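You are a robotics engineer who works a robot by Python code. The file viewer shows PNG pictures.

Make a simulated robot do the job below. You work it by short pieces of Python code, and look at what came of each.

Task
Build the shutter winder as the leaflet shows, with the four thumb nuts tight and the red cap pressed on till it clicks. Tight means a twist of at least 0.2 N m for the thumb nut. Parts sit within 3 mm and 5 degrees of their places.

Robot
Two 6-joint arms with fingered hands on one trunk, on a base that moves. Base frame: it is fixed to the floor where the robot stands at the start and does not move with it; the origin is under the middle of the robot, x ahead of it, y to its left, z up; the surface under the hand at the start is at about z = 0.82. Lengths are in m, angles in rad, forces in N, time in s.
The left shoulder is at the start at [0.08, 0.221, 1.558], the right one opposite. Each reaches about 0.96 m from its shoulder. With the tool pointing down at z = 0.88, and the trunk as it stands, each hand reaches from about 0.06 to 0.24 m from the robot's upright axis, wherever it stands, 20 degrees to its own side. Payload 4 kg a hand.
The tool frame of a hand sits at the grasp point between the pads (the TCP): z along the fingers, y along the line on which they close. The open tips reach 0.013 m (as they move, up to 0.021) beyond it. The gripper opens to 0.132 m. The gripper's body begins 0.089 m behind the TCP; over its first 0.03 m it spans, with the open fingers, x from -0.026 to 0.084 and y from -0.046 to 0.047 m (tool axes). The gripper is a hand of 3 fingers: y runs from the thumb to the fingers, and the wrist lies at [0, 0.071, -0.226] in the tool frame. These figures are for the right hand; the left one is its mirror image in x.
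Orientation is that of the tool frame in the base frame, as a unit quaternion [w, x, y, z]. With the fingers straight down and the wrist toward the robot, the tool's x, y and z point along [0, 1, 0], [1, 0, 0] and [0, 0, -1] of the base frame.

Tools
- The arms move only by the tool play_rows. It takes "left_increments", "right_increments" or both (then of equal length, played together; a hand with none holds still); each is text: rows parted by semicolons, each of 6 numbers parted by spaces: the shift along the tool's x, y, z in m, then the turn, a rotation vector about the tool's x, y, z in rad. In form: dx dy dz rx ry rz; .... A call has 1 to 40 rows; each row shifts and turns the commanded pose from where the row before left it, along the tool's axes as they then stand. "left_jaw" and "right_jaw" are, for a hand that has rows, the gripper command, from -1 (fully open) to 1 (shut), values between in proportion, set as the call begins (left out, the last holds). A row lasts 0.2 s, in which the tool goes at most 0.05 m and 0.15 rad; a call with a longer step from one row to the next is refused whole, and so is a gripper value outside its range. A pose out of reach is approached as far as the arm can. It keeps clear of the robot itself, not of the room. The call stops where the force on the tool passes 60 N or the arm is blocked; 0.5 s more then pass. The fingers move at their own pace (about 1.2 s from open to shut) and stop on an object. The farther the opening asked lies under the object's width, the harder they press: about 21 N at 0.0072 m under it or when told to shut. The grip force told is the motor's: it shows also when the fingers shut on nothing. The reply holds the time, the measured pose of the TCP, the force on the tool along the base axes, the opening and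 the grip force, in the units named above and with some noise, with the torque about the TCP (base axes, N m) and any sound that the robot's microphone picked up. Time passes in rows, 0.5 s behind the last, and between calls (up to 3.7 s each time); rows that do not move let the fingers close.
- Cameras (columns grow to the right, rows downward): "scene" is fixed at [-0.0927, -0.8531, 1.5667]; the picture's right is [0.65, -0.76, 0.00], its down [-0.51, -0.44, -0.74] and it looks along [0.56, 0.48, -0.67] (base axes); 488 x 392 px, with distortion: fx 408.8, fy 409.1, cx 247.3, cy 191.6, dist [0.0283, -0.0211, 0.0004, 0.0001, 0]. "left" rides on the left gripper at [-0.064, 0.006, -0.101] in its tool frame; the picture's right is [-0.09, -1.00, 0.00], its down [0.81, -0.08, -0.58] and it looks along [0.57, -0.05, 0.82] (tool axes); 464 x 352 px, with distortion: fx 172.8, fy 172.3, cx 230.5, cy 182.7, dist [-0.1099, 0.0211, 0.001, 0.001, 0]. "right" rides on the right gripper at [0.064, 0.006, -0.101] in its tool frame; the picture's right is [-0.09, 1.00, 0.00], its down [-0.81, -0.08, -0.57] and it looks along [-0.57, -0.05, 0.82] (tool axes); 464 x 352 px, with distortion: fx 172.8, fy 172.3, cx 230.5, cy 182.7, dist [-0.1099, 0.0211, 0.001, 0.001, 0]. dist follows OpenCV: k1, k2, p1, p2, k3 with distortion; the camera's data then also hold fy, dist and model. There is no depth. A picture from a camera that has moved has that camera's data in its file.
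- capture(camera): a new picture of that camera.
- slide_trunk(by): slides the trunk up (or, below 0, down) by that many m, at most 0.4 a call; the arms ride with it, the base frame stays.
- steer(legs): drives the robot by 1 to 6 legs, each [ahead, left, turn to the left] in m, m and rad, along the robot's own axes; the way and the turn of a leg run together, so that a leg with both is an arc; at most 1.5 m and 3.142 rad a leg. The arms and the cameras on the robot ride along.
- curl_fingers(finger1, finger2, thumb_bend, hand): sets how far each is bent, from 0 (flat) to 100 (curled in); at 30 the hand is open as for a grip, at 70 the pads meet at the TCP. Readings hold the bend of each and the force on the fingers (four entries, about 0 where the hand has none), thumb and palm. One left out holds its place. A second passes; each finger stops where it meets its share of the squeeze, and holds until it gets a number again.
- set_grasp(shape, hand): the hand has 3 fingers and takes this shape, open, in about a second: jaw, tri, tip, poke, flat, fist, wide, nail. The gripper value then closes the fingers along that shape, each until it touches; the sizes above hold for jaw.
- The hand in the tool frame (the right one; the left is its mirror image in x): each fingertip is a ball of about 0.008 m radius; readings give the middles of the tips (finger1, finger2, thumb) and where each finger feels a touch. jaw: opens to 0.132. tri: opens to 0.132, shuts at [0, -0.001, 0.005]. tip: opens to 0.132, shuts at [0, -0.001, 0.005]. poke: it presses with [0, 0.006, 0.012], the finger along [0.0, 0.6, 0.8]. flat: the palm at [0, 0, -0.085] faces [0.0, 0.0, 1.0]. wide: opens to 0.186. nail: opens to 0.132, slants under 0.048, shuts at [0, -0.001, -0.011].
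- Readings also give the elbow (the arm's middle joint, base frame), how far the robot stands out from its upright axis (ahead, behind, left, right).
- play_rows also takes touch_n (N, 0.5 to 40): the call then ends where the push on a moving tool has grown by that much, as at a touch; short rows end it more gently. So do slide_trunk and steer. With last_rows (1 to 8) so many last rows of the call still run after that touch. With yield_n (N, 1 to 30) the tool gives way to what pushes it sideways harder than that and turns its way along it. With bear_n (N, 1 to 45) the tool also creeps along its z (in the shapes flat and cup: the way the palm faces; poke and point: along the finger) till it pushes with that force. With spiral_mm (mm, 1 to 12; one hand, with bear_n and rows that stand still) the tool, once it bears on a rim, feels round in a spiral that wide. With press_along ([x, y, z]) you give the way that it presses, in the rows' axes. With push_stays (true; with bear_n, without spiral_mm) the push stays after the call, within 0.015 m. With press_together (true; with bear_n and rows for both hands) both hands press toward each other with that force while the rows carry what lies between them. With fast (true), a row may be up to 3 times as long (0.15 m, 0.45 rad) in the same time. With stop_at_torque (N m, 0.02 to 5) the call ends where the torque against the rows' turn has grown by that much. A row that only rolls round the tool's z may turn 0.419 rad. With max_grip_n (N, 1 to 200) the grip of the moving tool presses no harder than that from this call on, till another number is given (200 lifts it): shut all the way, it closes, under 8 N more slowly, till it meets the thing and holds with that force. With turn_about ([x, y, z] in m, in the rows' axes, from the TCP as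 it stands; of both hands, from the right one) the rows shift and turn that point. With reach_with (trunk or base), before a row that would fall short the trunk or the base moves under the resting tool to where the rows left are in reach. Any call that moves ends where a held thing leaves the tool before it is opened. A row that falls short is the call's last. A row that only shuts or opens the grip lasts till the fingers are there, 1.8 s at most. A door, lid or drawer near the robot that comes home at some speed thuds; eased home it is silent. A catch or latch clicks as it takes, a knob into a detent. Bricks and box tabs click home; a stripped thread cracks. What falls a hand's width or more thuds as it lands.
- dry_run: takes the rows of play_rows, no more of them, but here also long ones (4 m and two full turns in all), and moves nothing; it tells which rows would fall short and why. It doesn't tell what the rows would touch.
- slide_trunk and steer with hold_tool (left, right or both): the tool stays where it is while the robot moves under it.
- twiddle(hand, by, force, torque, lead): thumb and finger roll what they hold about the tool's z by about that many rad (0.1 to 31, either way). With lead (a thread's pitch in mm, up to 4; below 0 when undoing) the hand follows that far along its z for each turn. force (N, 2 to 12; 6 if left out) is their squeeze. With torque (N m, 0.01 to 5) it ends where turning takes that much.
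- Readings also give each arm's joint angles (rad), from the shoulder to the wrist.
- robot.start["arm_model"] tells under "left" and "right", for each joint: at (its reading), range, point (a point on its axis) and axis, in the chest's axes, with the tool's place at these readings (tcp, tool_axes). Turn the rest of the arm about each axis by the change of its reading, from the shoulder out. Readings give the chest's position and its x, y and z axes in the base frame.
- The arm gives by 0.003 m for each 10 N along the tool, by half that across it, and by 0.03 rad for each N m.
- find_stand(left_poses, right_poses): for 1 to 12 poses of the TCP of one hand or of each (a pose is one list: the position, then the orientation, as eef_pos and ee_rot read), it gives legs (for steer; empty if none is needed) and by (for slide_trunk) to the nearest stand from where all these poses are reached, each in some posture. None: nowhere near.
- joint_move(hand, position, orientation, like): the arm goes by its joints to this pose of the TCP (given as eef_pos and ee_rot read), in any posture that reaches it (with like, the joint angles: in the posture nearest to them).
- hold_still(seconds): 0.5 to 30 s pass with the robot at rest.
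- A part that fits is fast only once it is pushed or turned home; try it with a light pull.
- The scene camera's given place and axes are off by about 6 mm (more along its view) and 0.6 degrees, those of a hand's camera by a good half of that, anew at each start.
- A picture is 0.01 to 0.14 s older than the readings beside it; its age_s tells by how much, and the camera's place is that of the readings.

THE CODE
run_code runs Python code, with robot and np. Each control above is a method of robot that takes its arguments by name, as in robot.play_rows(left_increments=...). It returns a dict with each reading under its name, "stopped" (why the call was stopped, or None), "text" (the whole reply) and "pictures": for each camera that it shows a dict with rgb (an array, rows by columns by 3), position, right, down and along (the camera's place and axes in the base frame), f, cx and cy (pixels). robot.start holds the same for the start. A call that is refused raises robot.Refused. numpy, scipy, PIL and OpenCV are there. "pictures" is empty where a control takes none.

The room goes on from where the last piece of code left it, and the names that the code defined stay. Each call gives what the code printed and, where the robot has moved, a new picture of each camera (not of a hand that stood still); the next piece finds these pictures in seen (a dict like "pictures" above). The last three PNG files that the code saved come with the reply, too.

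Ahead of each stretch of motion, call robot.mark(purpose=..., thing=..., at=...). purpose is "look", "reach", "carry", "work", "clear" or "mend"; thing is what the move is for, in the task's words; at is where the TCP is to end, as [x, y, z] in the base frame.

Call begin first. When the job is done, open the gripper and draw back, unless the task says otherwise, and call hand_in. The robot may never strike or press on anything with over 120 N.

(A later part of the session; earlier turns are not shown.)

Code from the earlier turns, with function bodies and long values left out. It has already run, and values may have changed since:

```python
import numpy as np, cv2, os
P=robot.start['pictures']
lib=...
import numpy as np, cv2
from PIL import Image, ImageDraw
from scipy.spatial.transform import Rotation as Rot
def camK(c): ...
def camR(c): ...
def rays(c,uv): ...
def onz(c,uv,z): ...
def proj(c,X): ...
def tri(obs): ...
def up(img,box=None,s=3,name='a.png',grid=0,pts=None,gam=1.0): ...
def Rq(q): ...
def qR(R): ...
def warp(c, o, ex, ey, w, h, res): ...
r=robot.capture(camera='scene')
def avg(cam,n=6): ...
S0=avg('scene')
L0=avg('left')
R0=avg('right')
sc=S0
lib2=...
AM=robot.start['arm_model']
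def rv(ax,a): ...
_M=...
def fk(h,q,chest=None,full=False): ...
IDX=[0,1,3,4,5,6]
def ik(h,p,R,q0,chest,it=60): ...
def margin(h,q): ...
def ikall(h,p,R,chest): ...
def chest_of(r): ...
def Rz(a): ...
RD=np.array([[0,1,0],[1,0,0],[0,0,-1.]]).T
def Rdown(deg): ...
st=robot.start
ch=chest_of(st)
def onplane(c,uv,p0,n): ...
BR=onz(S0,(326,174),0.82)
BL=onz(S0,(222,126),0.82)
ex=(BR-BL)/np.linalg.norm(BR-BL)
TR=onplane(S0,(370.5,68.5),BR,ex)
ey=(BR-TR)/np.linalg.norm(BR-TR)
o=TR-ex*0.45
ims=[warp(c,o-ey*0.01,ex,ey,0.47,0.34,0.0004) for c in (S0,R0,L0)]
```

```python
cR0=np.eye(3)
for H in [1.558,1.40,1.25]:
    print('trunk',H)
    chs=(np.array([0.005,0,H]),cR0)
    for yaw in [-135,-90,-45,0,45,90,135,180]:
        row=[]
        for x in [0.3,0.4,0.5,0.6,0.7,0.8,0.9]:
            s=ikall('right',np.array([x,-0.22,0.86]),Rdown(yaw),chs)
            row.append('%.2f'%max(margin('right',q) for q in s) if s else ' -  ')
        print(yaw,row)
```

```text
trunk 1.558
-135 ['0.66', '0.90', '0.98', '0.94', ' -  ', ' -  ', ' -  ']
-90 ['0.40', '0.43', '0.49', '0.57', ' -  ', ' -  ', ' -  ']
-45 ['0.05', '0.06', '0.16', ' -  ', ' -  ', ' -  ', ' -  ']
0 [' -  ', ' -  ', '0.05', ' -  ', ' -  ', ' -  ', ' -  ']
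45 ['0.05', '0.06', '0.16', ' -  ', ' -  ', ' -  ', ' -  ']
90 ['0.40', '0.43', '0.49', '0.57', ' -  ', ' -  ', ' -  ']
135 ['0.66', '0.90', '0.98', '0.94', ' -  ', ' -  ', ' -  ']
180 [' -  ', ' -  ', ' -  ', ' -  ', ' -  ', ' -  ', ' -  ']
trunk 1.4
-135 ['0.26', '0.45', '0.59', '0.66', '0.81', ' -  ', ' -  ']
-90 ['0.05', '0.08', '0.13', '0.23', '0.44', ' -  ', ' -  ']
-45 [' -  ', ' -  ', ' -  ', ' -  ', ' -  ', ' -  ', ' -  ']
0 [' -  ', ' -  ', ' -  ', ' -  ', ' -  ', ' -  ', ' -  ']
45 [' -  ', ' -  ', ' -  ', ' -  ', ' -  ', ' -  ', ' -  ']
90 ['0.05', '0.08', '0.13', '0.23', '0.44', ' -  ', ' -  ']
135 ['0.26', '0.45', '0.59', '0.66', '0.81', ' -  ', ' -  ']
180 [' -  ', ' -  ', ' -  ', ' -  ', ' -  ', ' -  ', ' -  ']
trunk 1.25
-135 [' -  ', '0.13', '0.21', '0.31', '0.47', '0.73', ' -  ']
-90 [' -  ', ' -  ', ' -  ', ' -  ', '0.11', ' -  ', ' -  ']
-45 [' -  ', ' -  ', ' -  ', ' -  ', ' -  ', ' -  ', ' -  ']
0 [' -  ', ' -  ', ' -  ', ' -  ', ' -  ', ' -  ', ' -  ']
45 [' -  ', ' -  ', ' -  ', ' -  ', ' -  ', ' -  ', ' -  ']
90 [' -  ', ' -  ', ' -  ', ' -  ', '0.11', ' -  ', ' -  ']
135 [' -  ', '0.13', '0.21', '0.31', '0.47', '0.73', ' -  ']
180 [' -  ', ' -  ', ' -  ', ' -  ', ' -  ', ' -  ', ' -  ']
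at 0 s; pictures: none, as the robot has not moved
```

```python
lib3=r'''
from scipy.spatial.transform import Slerp
G=dict(last=robot.start,log=[])
def pose(h,r=None):
    r=r or G['last']; return np.array(r[h+'_eef_pos'],float),Rq(r[h+'_ee_rot'])
def yawof(R): return np.degrees(np.arctan2(R[1,1]-R[0,0],R[0,1]+R[1,0]))
def tiltof(R): return np.degrees(np.arccos(np.clip(-R[2,2],-1,1)))
def show(r,hs=('left','right')):
    print('t',r.get('t'),'stopped:',r.get('stopped'))
    for h in hs:
        p,R=pose(h,r)
        print(' ',h,p,'yaw %.1f'%yawof(R),'z',R[:,2],'F',r[h+'_ft_force'],'T',r[h+'_torque'],'gap',r[h+'_finger_gap'],'grip',r[h+'_finger_force'],'ff',r[h+'_finger forces'])
    known=('left_','right_','t:','trunk travel','robot x','stands out','chest ')
    for l in r['text'].split('\n'):
        if l.strip() and not l.startswith(known): print('  >',l)
def keep(r,hs=('left','right'),quiet=False):
    G['last']=r; G['log'].append(r)
    if not quiet: show(r,hs)
    return r
def dense(start,wps,blend=0.04,N=400):
    # polyline in pose space with rounded corners
    Ps=[np.array(start[0],float)]+[np.array(w[0],float) for w in wps]
    Rs=[start[1]]+[w[1] for w in wps]
    L=[max(np.linalg.norm(Ps[i+1]-Ps[i]),Rot.from_matrix(Rs[i].T@Rs[i+1]).magnitude()/3,1e-6) for i in range(len(wps))]
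    S=np.r_[0,np.cumsum(L)]; s=np.linspace(0,S[-1],N)
    sl=Slerp(S,Rot.from_matrix(np.array(Rs)))
    Pa=np.array(Ps); lin=lambda u:np.stack([np.interp(u,S,Pa[:,k]) for k in range(3)],-1)
    P=lin(s); Q=sl(np.clip(s,0,S[-1])).as_matrix()
    for i in range(1,len(wps)):
        b=wps[i-1][2] if len(wps[i-1])>2 else blend
        b=min(b,L[i-1]*0.5,L[i]*0.5)
        if b<=0: continue
        m=np.abs(s-S[i])<b; t=((s[m]-S[i]+b)/(2*b))[:,None]
        P[m]=(1-t)**2*lin(S[i]-b)+2*t*(1-t)*Pa[i]+t**2*lin(S[i]+b)
        ra=(Rot.from_matrix(Rs[i]).inv()*sl(S[i]-b)).as_rotvec(); rb=(Rot.from_matrix(Rs[i]).inv()*sl(min(S[i]+b,S[-1]))).as_rotvec()
        if m.any(): Q[m]=(Rot.from_matrix(Rs[i])*Rot.from_rotvec((1-t)**2*ra+t**2*rb)).as_matrix()
    return P,Q,S[-1]
def ease(n,ramp=2.5):
    k=np.arange(n)+.5; v=np.minimum(1,np.minimum(k,n-k)/ramp); return np.r_[0,np.cumsum(v)]/v.sum()
def nrows(L,v):
    n=1
    while np.diff(ease(n)).max()*L>v: n+=1
    return n
def sample(P,Q,n):
    u=ease(n)*(len(P)-1); x=np.arange(len(P))
    return np.stack([np.interp(u,x,P[:,k]) for k in range(3)],-1), Slerp(x,Rot.from_matrix(Q))(np.clip(u,0,x[-1])).as_matrix()
def torows(P,Q):
    return '; '.join(' '.join('%.6f'%v for v in np.r_[Q[i].T@(P[i+1]-P[i]),Rot.from_matrix(Q[i].T@Q[i+1]).as_rotvec()]) for i in range(len(P)-1))
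def check(h,P,Q,chest=None,q=None):
    chest=chest or chest_of(G['last']); q=np.array(G['last'][h+'_joint angles']) if q is None else q
    ms=[];es=[];dq=[];qs=[]
    for p,R in zip(P[1:],Q[1:]):
        q2,e=ik(h,p,R,q,chest); dq.append(np.abs(q2-q).max()); q=q2; ms.append(margin(h,q)); es.append(e); qs.append(q)
    print('  check',h,'rows',len(P)-1,'minmargin %.2f endmargin %.2f maxerr %.4f maxdq %.2f'%(min(ms),ms[-1],max(es),max(dq)),'q',np.round(q,2))
    return max(es),qs
CMD={}
def start_of(h): return CMD.get(h) or pose(h)
def plan(v=0.04,n=None,blend=0.04,**w):
    D={h:dense(start_of(h),w[h],blend) for h in w}
    n=n or max(nrows(D[h][2],v) for h in D)
    return {h:sample(D[h][0],D[h][1],n) for h in D}
def dry(pl):
    for h in pl: check(h,*pl[h])
    r=robot.dry_run(**{h+'_increments':torows(*pl[h]) for h in pl}); print(r['text'])
def play(pl,quiet=False,force=False,**kw):
    for h in pl:
        e,_=check(h,*pl[h])
        if e>0.004 and not force: raise Exception('out of reach')
    r=robot.play_rows(**{h+'_increments':torows(*pl[h]) for h in pl},**kw)
    keep(r,tuple(pl),quiet)
    for h in pl:
        p,R=pose(h); print('  err',h,(p-pl[h][0][-1])*1000,'mm',np.degrees(Rot.from_matrix(R@pl[h][1][-1].T).as_rotvec()),'deg')
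    return r
PICS={}
def snap(name,cams=('right',),n=4):
    for c in cams:
        d=avg(c,n); d['state']=G['last']; d['cam']=c; PICS[name+c[0].upper()]=d
    return [PICS[name+c[0].upper()] for c in cams]
'''
open('lib3.py','w').write(lib3); exec(lib3)
for n_,c_,k_ in [('0S',S0,'scene'),('0L',L0,'left'),('0R',R0,'right')]:
    c_['state']=robot.start; c_['cam']=k_; PICS[n_]=c_
th=np.radians(48)
Rlook=rv((0,1,0),-th)@Rdown(90)
print(Rlook)
C=np.array([0.678,-0.245,1.075]); pl_=C-Rlook@np.array([0.064,0.006,-0.101]); print(pl_)
nrm=np.array([-0.844,0,0.536]); print('clear',(pl_+Rlook[:,2]*0.013-np.array([0.725,0,0.82]))@nrm)
Rmid=rv((0,1,0),-np.radians(25))@Rdown(65)
pl=plan(right=[((0.66,-0.25,1.0),Rmid),(pl_,Rlook)],left=[((0.52,0.17,1.02),Rdown(-100))],blend=0.2)
dry(pl)
```

```text
[[-0.6691  0.      0.7431]
 [ 0.      1.      0.    ]
 [-0.7431  0.     -0.6691]]
[ 0.7959 -0.251   1.055 ]
clear 0.05330810216101182
  check right rows 18 minmargin 0.00 endmargin 0.98 maxerr 0.0029 maxdq 0.12 q [-0.07  0.48  0.    1.09 -0.93 -1.02 -0.9 ]
  check left rows 18 minmargin 0.00 endmargin 0.18 maxerr 0.1023 maxdq 0.16 q [-0.27  0.18  0.    1.65 -0.72 -1.83 -1.66]
left hand would fall short: row 2, 3, 4, 5, 6, 7, 8, 9, 10, 11, 12, 13, 14, 15, 16, 17 (row 2: joint 5 at its end (1 is at the shoulder); short by 0.01 m and 0.07 rad; another posture of the arm reaches the last pose; with reach_with the robot looks for a place from which the rows are in reach)
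left fingertips at the last pose, as now bent (base frame): [[0.494, 0.1, 1.017], [0.518, 0.096, 1.017], [0.532, 0.245, 1.018]]
right fingertips at the last pose, as now bent (base frame): [[0.789, -0.178, 1.044], [0.805, -0.178, 1.062], [0.797, -0.327, 1.053]]
at 0 s; pictures: scene
```

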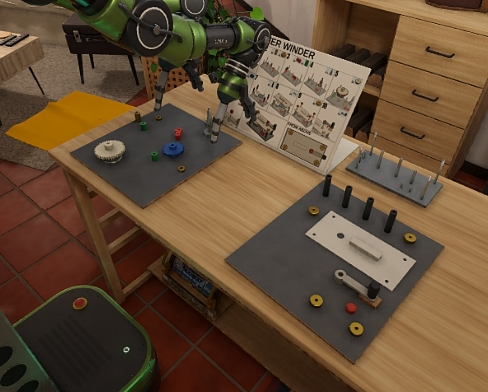

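```python
def jdense(h,goal,N=200,q1=None):
    chs=chest_of(G['last']); q0=np.array(G['last'][h+'_joint angles'])
    if q1 is None:
        sols=ikall(h,np.array(goal[0]),goal[1],chs); q1=min(sols,key=lambda q:np.abs(q-q0).sum())
    p0,R0_=start_of(h); pf,Rf=fk(h,q0,chs); dp=p0-pf; dr=Rot.from_matrix(R0_@Rf.T).as_rotvec()
    P=[];Q=[]
    for t in np.linspace(0,1,N):
        p,R=fk(h,q0+(q1-q0)*t,chs); P.append(p+dp*(1-t)); Q.append(Rot.from_rotvec(dr*(1-t)).as_matrix()@R)
    P=np.array(P);Q=np.array(Q)
    L=max(max(np.linalg.norm(P[i+1]-P[i]),Rot.from_matrix(Q[i].T@Q[i+1]).magnitude()/3) for i in range(N-1))*(N-1)
    return P,Q,L
Dl=jdense('left',((0.54,0.17,1.02),Rdown(-110)))
Dr=dense(start_of('right'),[((0.66,-0.25,1.0),Rmid),(pl_,Rlook)],0.2)
n=max(nrows(Dl[2],0.044),nrows(Dr[2],0.044))
pl={'left':sample(Dl[0],Dl[1],n),'right':sample(Dr[0],Dr[1],n)}
dry(pl)
for i in range(0,n+1,2):
    wl=pl['left'][0][i]+pl['left'][1][i]@[0,0.071,-0.226]; wr=pl['right'][0][i]+pl['right'][1][i]@[0,0.071,-0.226]
    print(pl['left'][0][i],round(tiltof(pl['left'][1][i])),pl['right'][0][i],np.linalg.norm(wl-wr).round(3))
```

```text
check left rows 19 minmargin 0.02 endmargin 0.30 maxerr 0.0000 maxdq 0.14 q [-0.26  0.2   0.    1.63 -0.7  -1.71 -1.8 ]
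  check right rows 19 minmargin 0.00 endmargin 0.98 maxerr 0.0029 maxdq 0.12 q [-0.07  0.48  0.    1.09 -0.93 -1.02 -0.9 ]
every row is in reach
left fingertips at the last pose, as now bent (base frame): [[0.502, 0.105, 1.017], [0.525, 0.097, 1.017], [0.565, 0.241, 1.018]]
right fingertips at the last pose, as now bent (base frame): [[0.79, -0.178, 1.044], [0.806, -0.178, 1.062], [0.797, -0.327, 1.054]]
[ 0.5644 -0.0502  0.9855] 0 [ 0.6003 -0.2205  0.9432] 0.179
[ 0.5741 -0.0467  0.9816] 4 [ 0.6046 -0.2226  0.9473] 0.178
[ 0.5932 -0.0362  0.9761] 12 [ 0.6153 -0.2279  0.9575] 0.177
[ 0.6046 -0.0224  0.9751] 18 [ 0.626  -0.2332  0.9677] 0.183
[ 0.6081 -0.0041  0.9771] 21 [ 0.6367 -0.2385  0.9778] 0.194
[0.6044 0.0195 0.9809] 22 [ 0.6477 -0.2438  0.9881] 0.212
[0.5946 0.0491 0.9862] 20 [ 0.6683 -0.2478  1.0008] 0.231
[0.5796 0.0853 0.9938] 15 [ 0.7033 -0.25    1.0172] 0.251
[0.5604 0.1275 1.005 ] 8 [ 0.751  -0.2507  1.0368] 0.276
[0.5424 0.1651 1.0181] 1 [ 0.7909 -0.251   1.053 ] 0.303
at 0 s; pictures: scene
```

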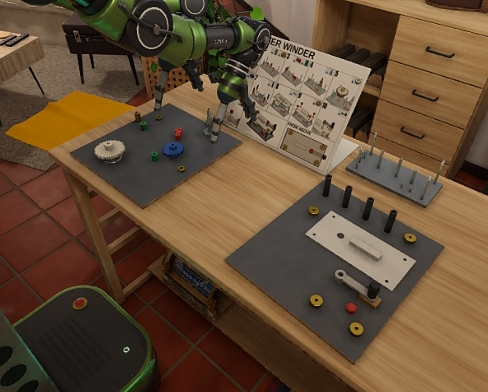

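```python
print(tri([(S0,(208.2,108)),(L0,(135,105))]))
P_,Q_=pl['left']; t=np.linspace(0,1,len(P_)); P_=P_+np.outer(np.sin(np.pi*t)*0.02,[0,0,1]); pl['left']=(P_,Q_)
robot.mark(purpose='look',thing='leaflet',at=[float(v) for v in pl_])
r=play(pl)
print(r['text'])
a,b,c=snap('1',('right','left','scene'),6)
up(a,None,3,'a.png'); up(b,None,3,'b.png',grid=20)
Image.fromarray(warp(a,o-ey*0.01+ex*0.02,ex,ey,0.45,0.32,0.0003)).save('c.png')
```

```text
(array([ 0.6425, -0.0791,  0.9355]), [array([ 2.16, -0.99]), array([8.25, 4.1 ])])
  check left rows 19 minmargin 0.00 endmargin 0.30 maxerr 0.0010 maxdq 0.14 q [-0.26  0.2   0.    1.63 -0.7  -1.71 -1.8 ]
  check right rows 19 minmargin 0.00 endmargin 0.98 maxerr 0.0029 maxdq 0.12 q [-0.07  0.48  0.    1.09 -0.93 -1.02 -0.9 ]
t 5.1 stopped: None
  left [0.5411 0.1699 1.0227] yaw -110.0 z [-0.0016  0.0023 -1.    ] F [-0.3, 0.4, -0.3] T [-0.01, -0.04, 0.02] gap 0.1317 grip 0.0 ff [0.0, 0.1, 0.1, 0.0, 0.1, 0.1]
  right [ 0.7929 -0.252   1.0548] yaw 89.9 z [ 0.7438  0.001  -0.6684] F [0.3, 0.6, -0.1] T [-0.01, -0.03, -0.04] gap 0.1316 grip 0.1 ff [0.0, 0.0, 0.1, 0.0, 0.0, 0.1]
  > left joints allow a turn about the tool's z of: [1.222, -0.524]
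  > right joints allow a turn about the tool's z of: [4.712, -1.396]
  err left [ 1.1 -0.1  2.7] mm [ 0.1327  0.0929 -0.0359] deg
  err right [-2.982  -1.     -0.1791] mm [ 0.1514 -0.053  -0.0581] deg
t: 5.1
left_eef_pos: [0.5411, 0.1699, 1.0227]
left_ee_rot: [-0.001, 0.985, -0.174, -0.001]
left_ft_force: [-0.3, 0.4, -0.3]
left_torque: [-0.01, -0.04, 0.02]
left_finger_gap: 0.1317
left_finger_force: 0.0
left_shape: jaw
left_bend: [30.0, 30.0, 30.0]
left_finger forces: [0.0, 0.1, 0.1, 0.0, 0.1, 0.1]
left_fingertips: [[-0.0121, 0.0735, 0.0043], [0.0119, 0.0742, 0.0045], [-0.0002, -0.0748, 0.0043]]
left_joint angles: [-0.265, 0.19, 0.0, 1.642, -0.707, -1.714, -1.806]
left_elbow: [0.1834, 0.1932, 1.1991]
right_eef_pos: [0.7929, -0.252, 1.0548]
right_ee_rot: [0.407, 0.001, 0.913, 0.001]
right_ft_force: [0.3, 0.6, -0.1]
right_torque: [-0.01, -0.03, -0.04]
right_finger_gap: 0.1316
right_finger_force: 0.1
right_shape: jaw
right_bend: [30.0, 30.0, 30.0]
right_finger forces: [0.0, 0.0, 0.1, 0.0, 0.0, 0.1]
right_fingertips: [[0.0118, 0.0735, 0.005], [-0.0127, 0.0744, 0.0047], [-0.0004, -0.0749, 0.0044]]
right_joint angles: [-0.072, 0.463, 0.0, 1.129, -0.915, -1.031, -0.913]
right_elbow: [0.2795, -0.2085, 1.2426]
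left joints allow a turn about the tool's z of: [1.222, -0.524]
right joints allow a turn about the tool's z of: [4.712, -1.396]
trunk travel left (down, up): [-0.811, 0.029]
robot x, y, heading: [0.0006, 0.0031, 0.001]
stands out: [0.818, 0.29, 0.309, 0.339]
chest position: [0.0046, -0.0001, 1.557]
chest axes: [[1.0, 0.0, -0.0028], [0.0, 1.0, 0.0002], [0.0028, -0.0002, 1.0]]
at 5 s; pictures: scene, right, left, a.png, b.png, c.png
```

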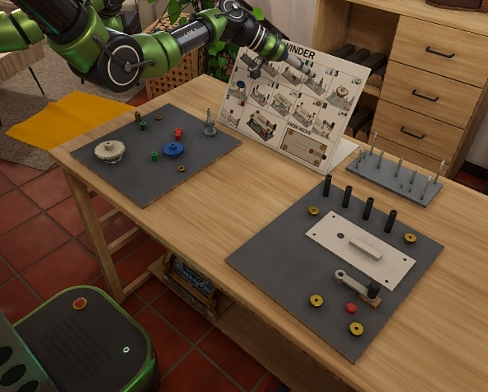

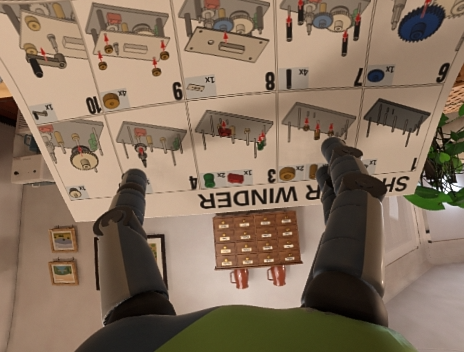

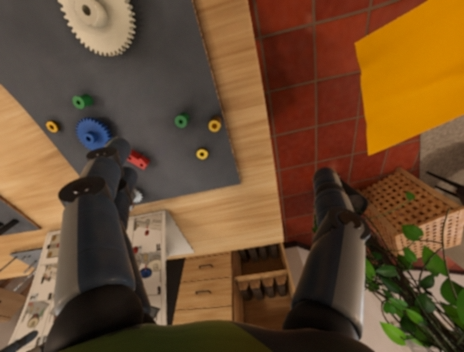

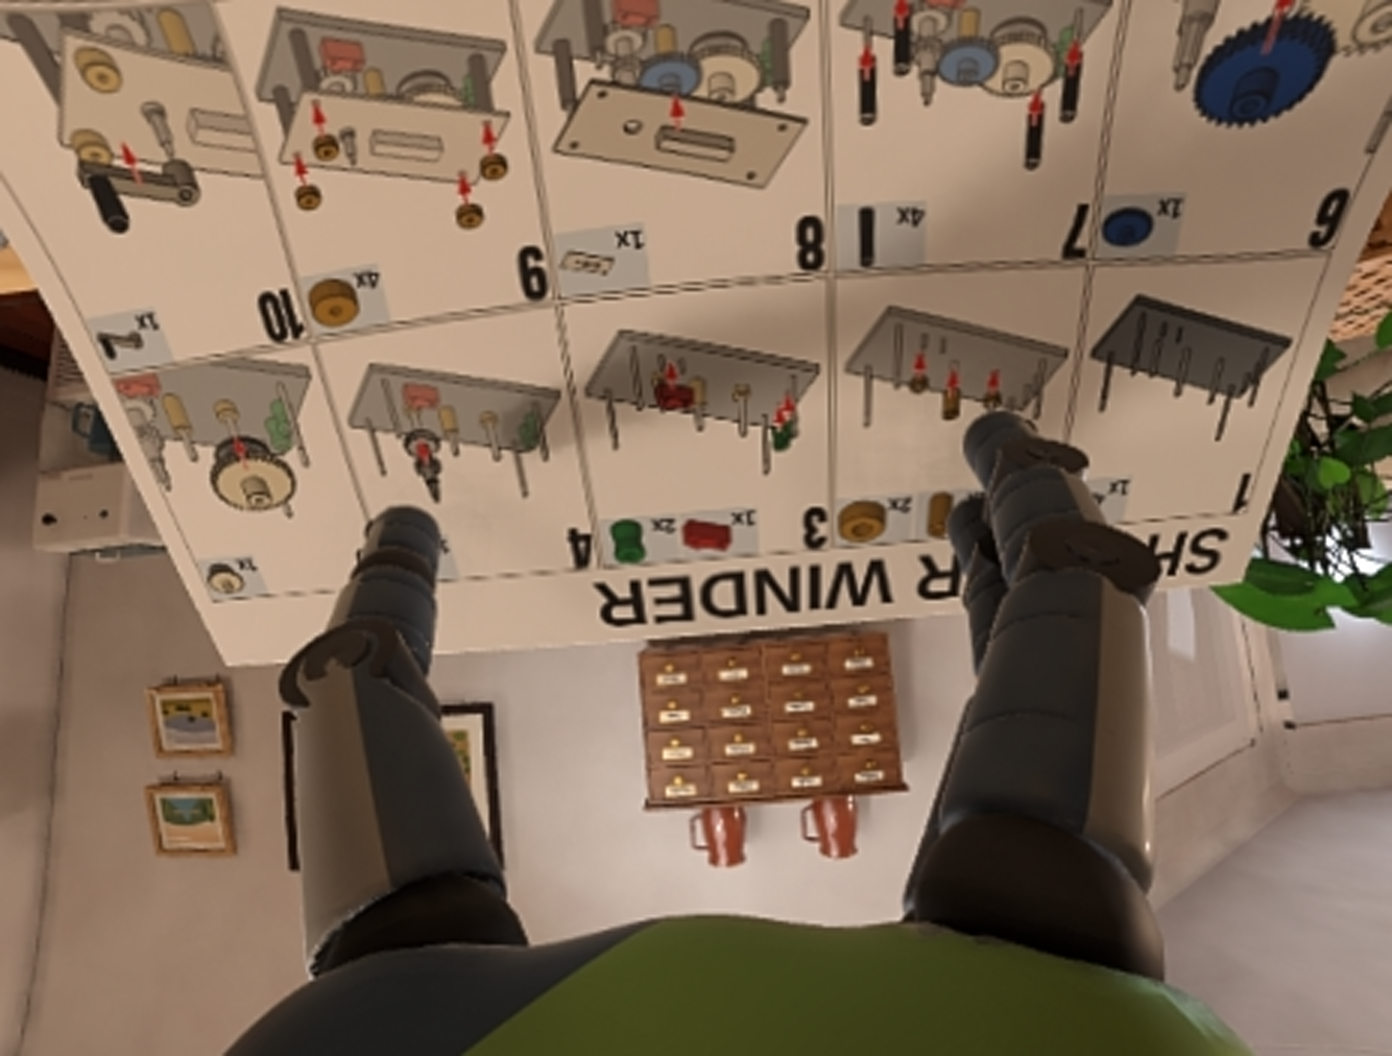

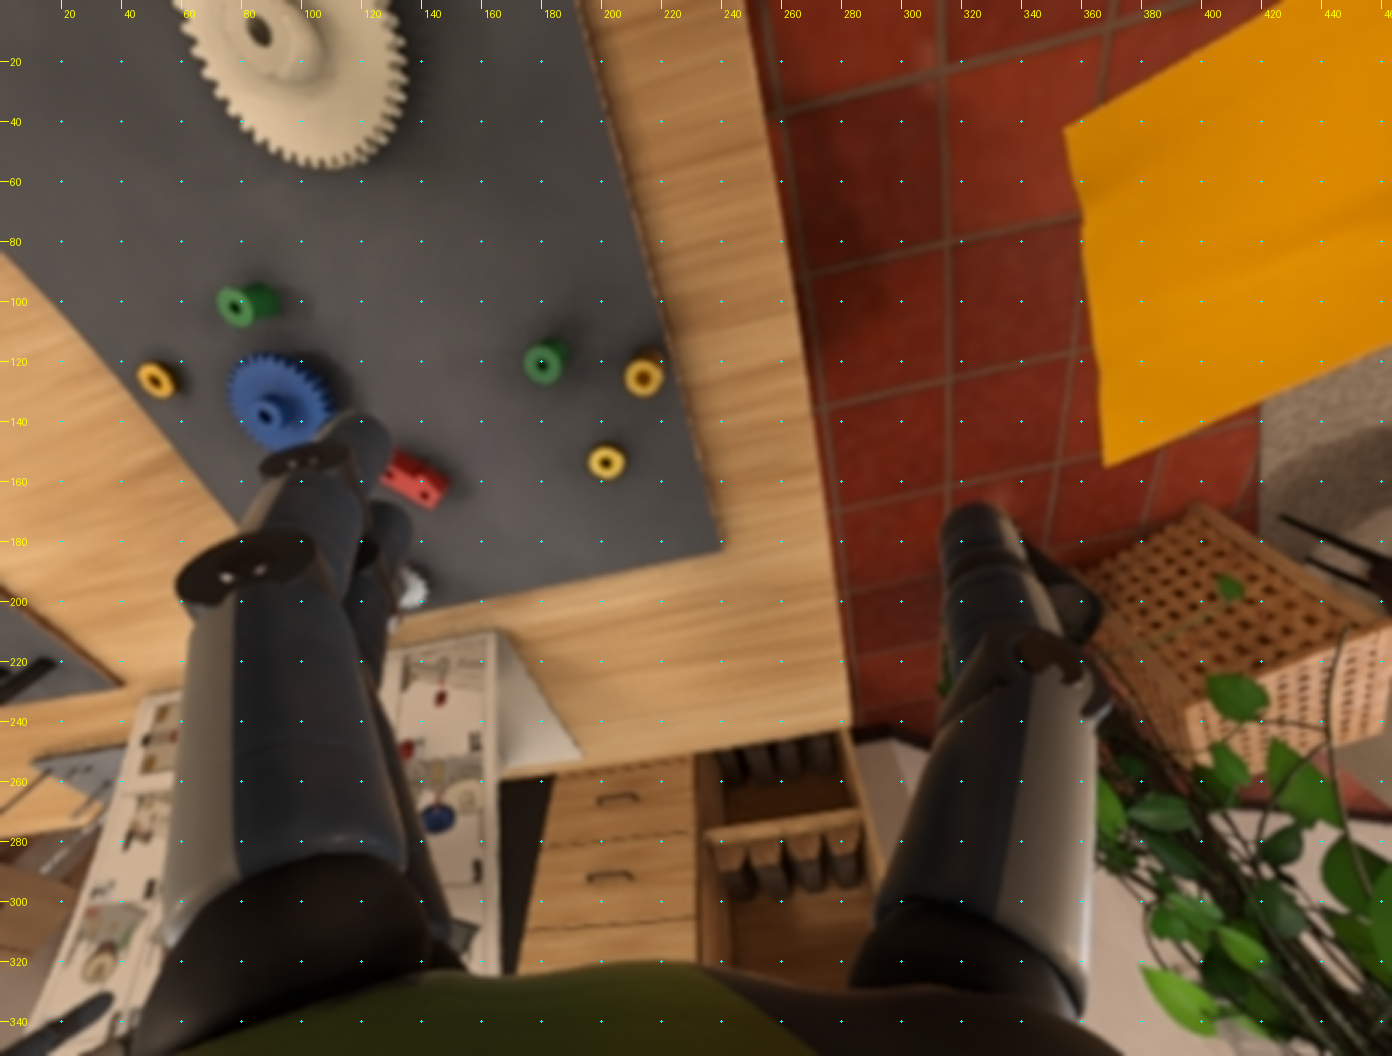

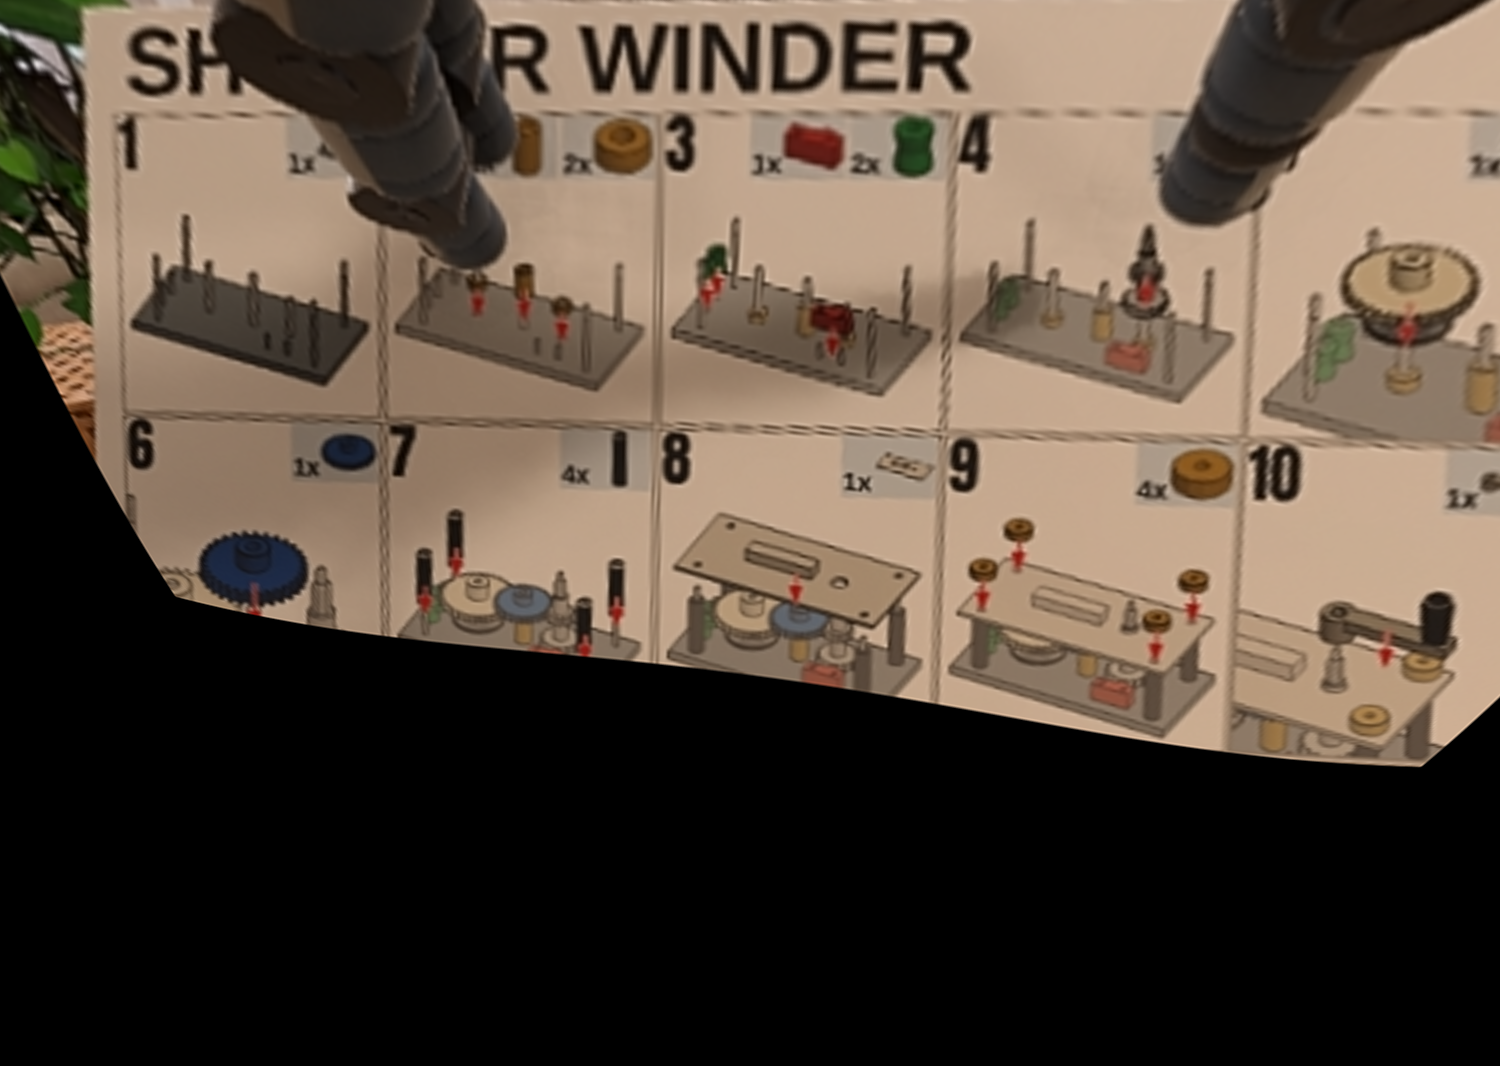

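```python
a=avg('right',16); a['state']=G['last']; a['cam']='right'; PICS['1R']=a
def warpL(c,x0,y0,w,h,res):
    u,v=np.meshgrid(np.arange(int(w/res))*res,np.arange(int(h/res))*res)
    X=(o-ey*0.01+ex*(0.02+x0)+ey*y0)+u[...,None]*ex+v[...,None]*ey
    uv=proj(c,X.reshape(-1,3)).reshape(u.shape+(2,)).astype(np.float32)
    im=cv2.remap(np.array(c['rgb'],np.float32),uv[...,0],uv[...,1],cv2.INTER_LANCZOS4)
    return (np.clip(im/215,0,1)**0.8*255).astype(np.uint8)
Image.fromarray(warpL(a,0.195,0.03,0.18,0.10,0.00012)).save('a.png')
Image.fromarray(warpL(a,0.195,0.13,0.18,0.10,0.00012)).save('b.png')
Image.fromarray(warpL(R0,0.13,0.215,0.12,0.10,0.0001)).save('c.png')
```

```text
at 5 s; pictures: a.png, b.png, c.png
```

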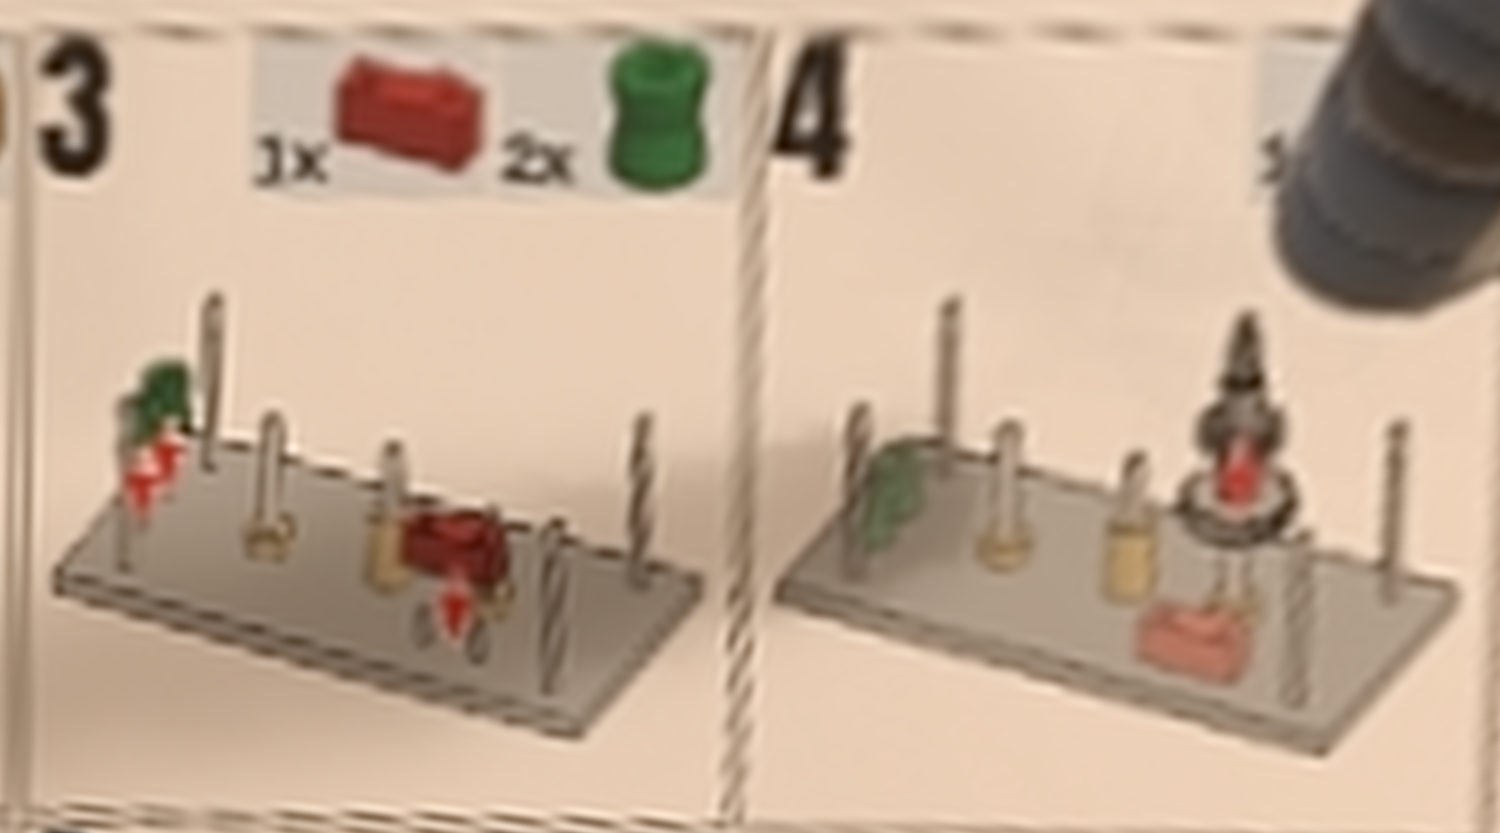

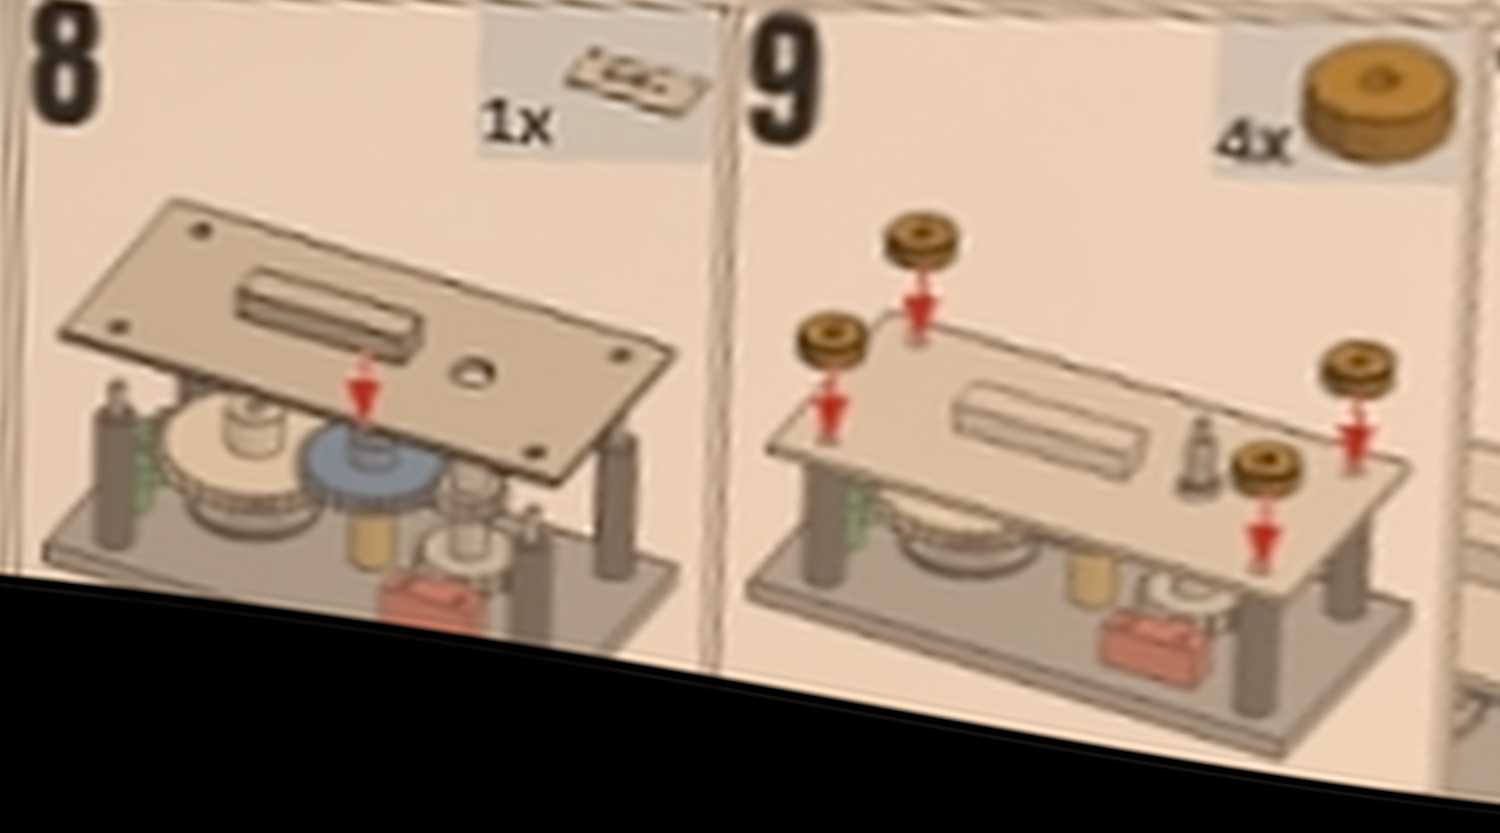

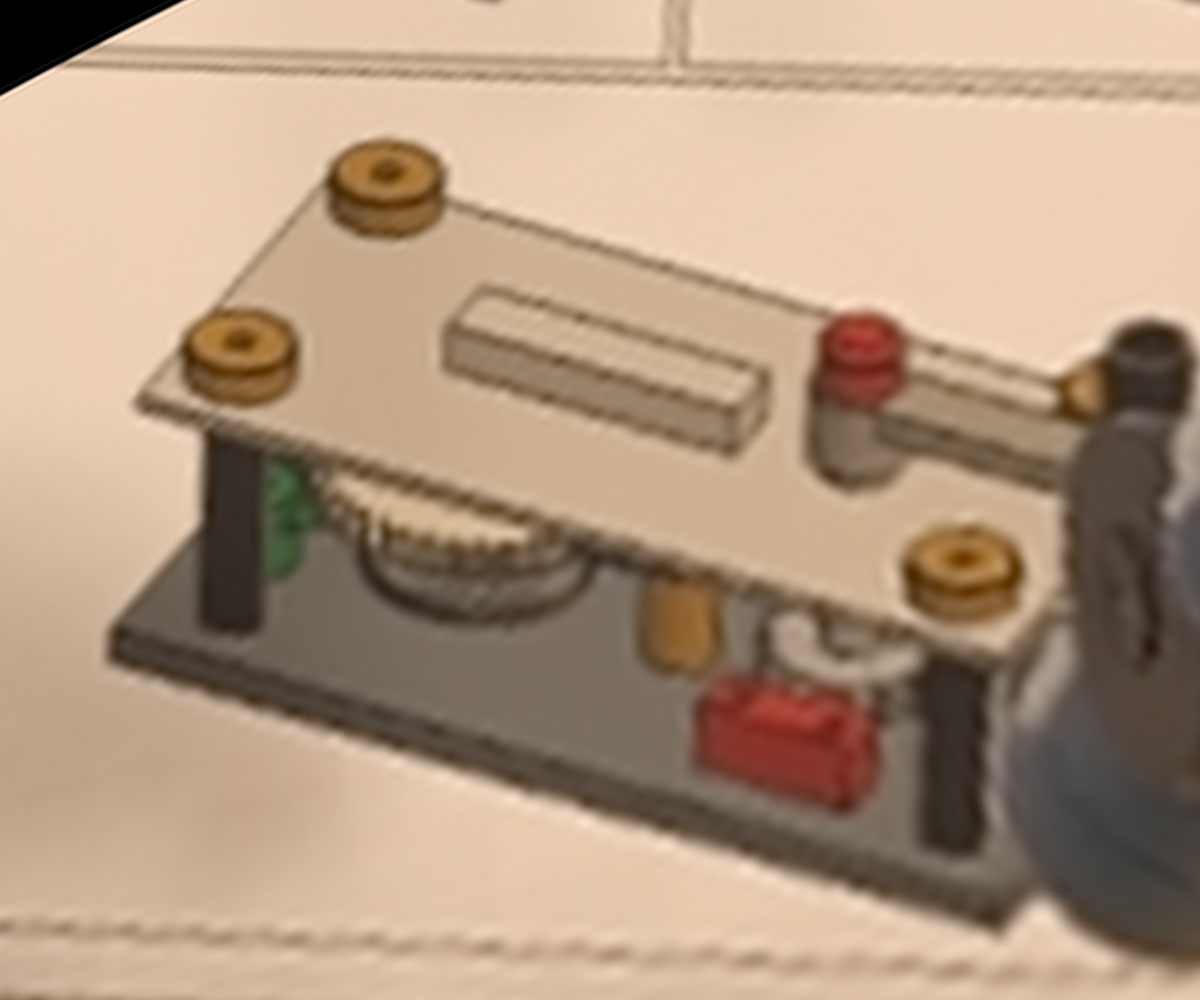

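```python
S1=PICS['1S']; L1=PICS['1L']
up(S1,(0,170,360,392),4,'a.png',grid=20,gam=0.6)
up(S1,(60,90,250,215),7,'b.png',grid=10)
up(S1,(280,165,450,350),7,'c.png',grid=10)
for z in [0.15,0.2,0.25,0.3,0.35]:
    print(z,onz(S1,[(95,286),(125,311),(152,338),(157,355)],z))
print('leg',onz(S1,(120,302),0.0))
```

```text
0.15 [[ 0.2462  0.2574  0.15  ]
 [ 0.255   0.0703  0.15  ]
 [ 0.251  -0.0965  0.15  ]
 [ 0.2211 -0.1603  0.15  ]]
0.2 [[ 0.2342  0.2182  0.2   ]
 [ 0.2428  0.0377  0.2   ]
 [ 0.2389 -0.1232  0.2   ]
 [ 0.21   -0.1848  0.2   ]]
0.25 [[ 0.2223  0.179   0.25  ]
 [ 0.2305  0.0051  0.25  ]
 [ 0.2267 -0.1499  0.25  ]
 [ 0.1989 -0.2092  0.25  ]]
0.3 [[ 0.2103  0.1398  0.3   ]
 [ 0.2182 -0.0275  0.3   ]
 [ 0.2146 -0.1766  0.3   ]
 [ 0.1879 -0.2337  0.3   ]]
0.35 [[ 0.1984  0.1006  0.35  ]
 [ 0.2059 -0.0601  0.35  ]
 [ 0.2025 -0.2033  0.35  ]
 [ 0.1768 -0.2581  0.35  ]]
leg [0.3048 0.2209 0.    ]
at 5 s; pictures: a.png, b.png, c.png
```

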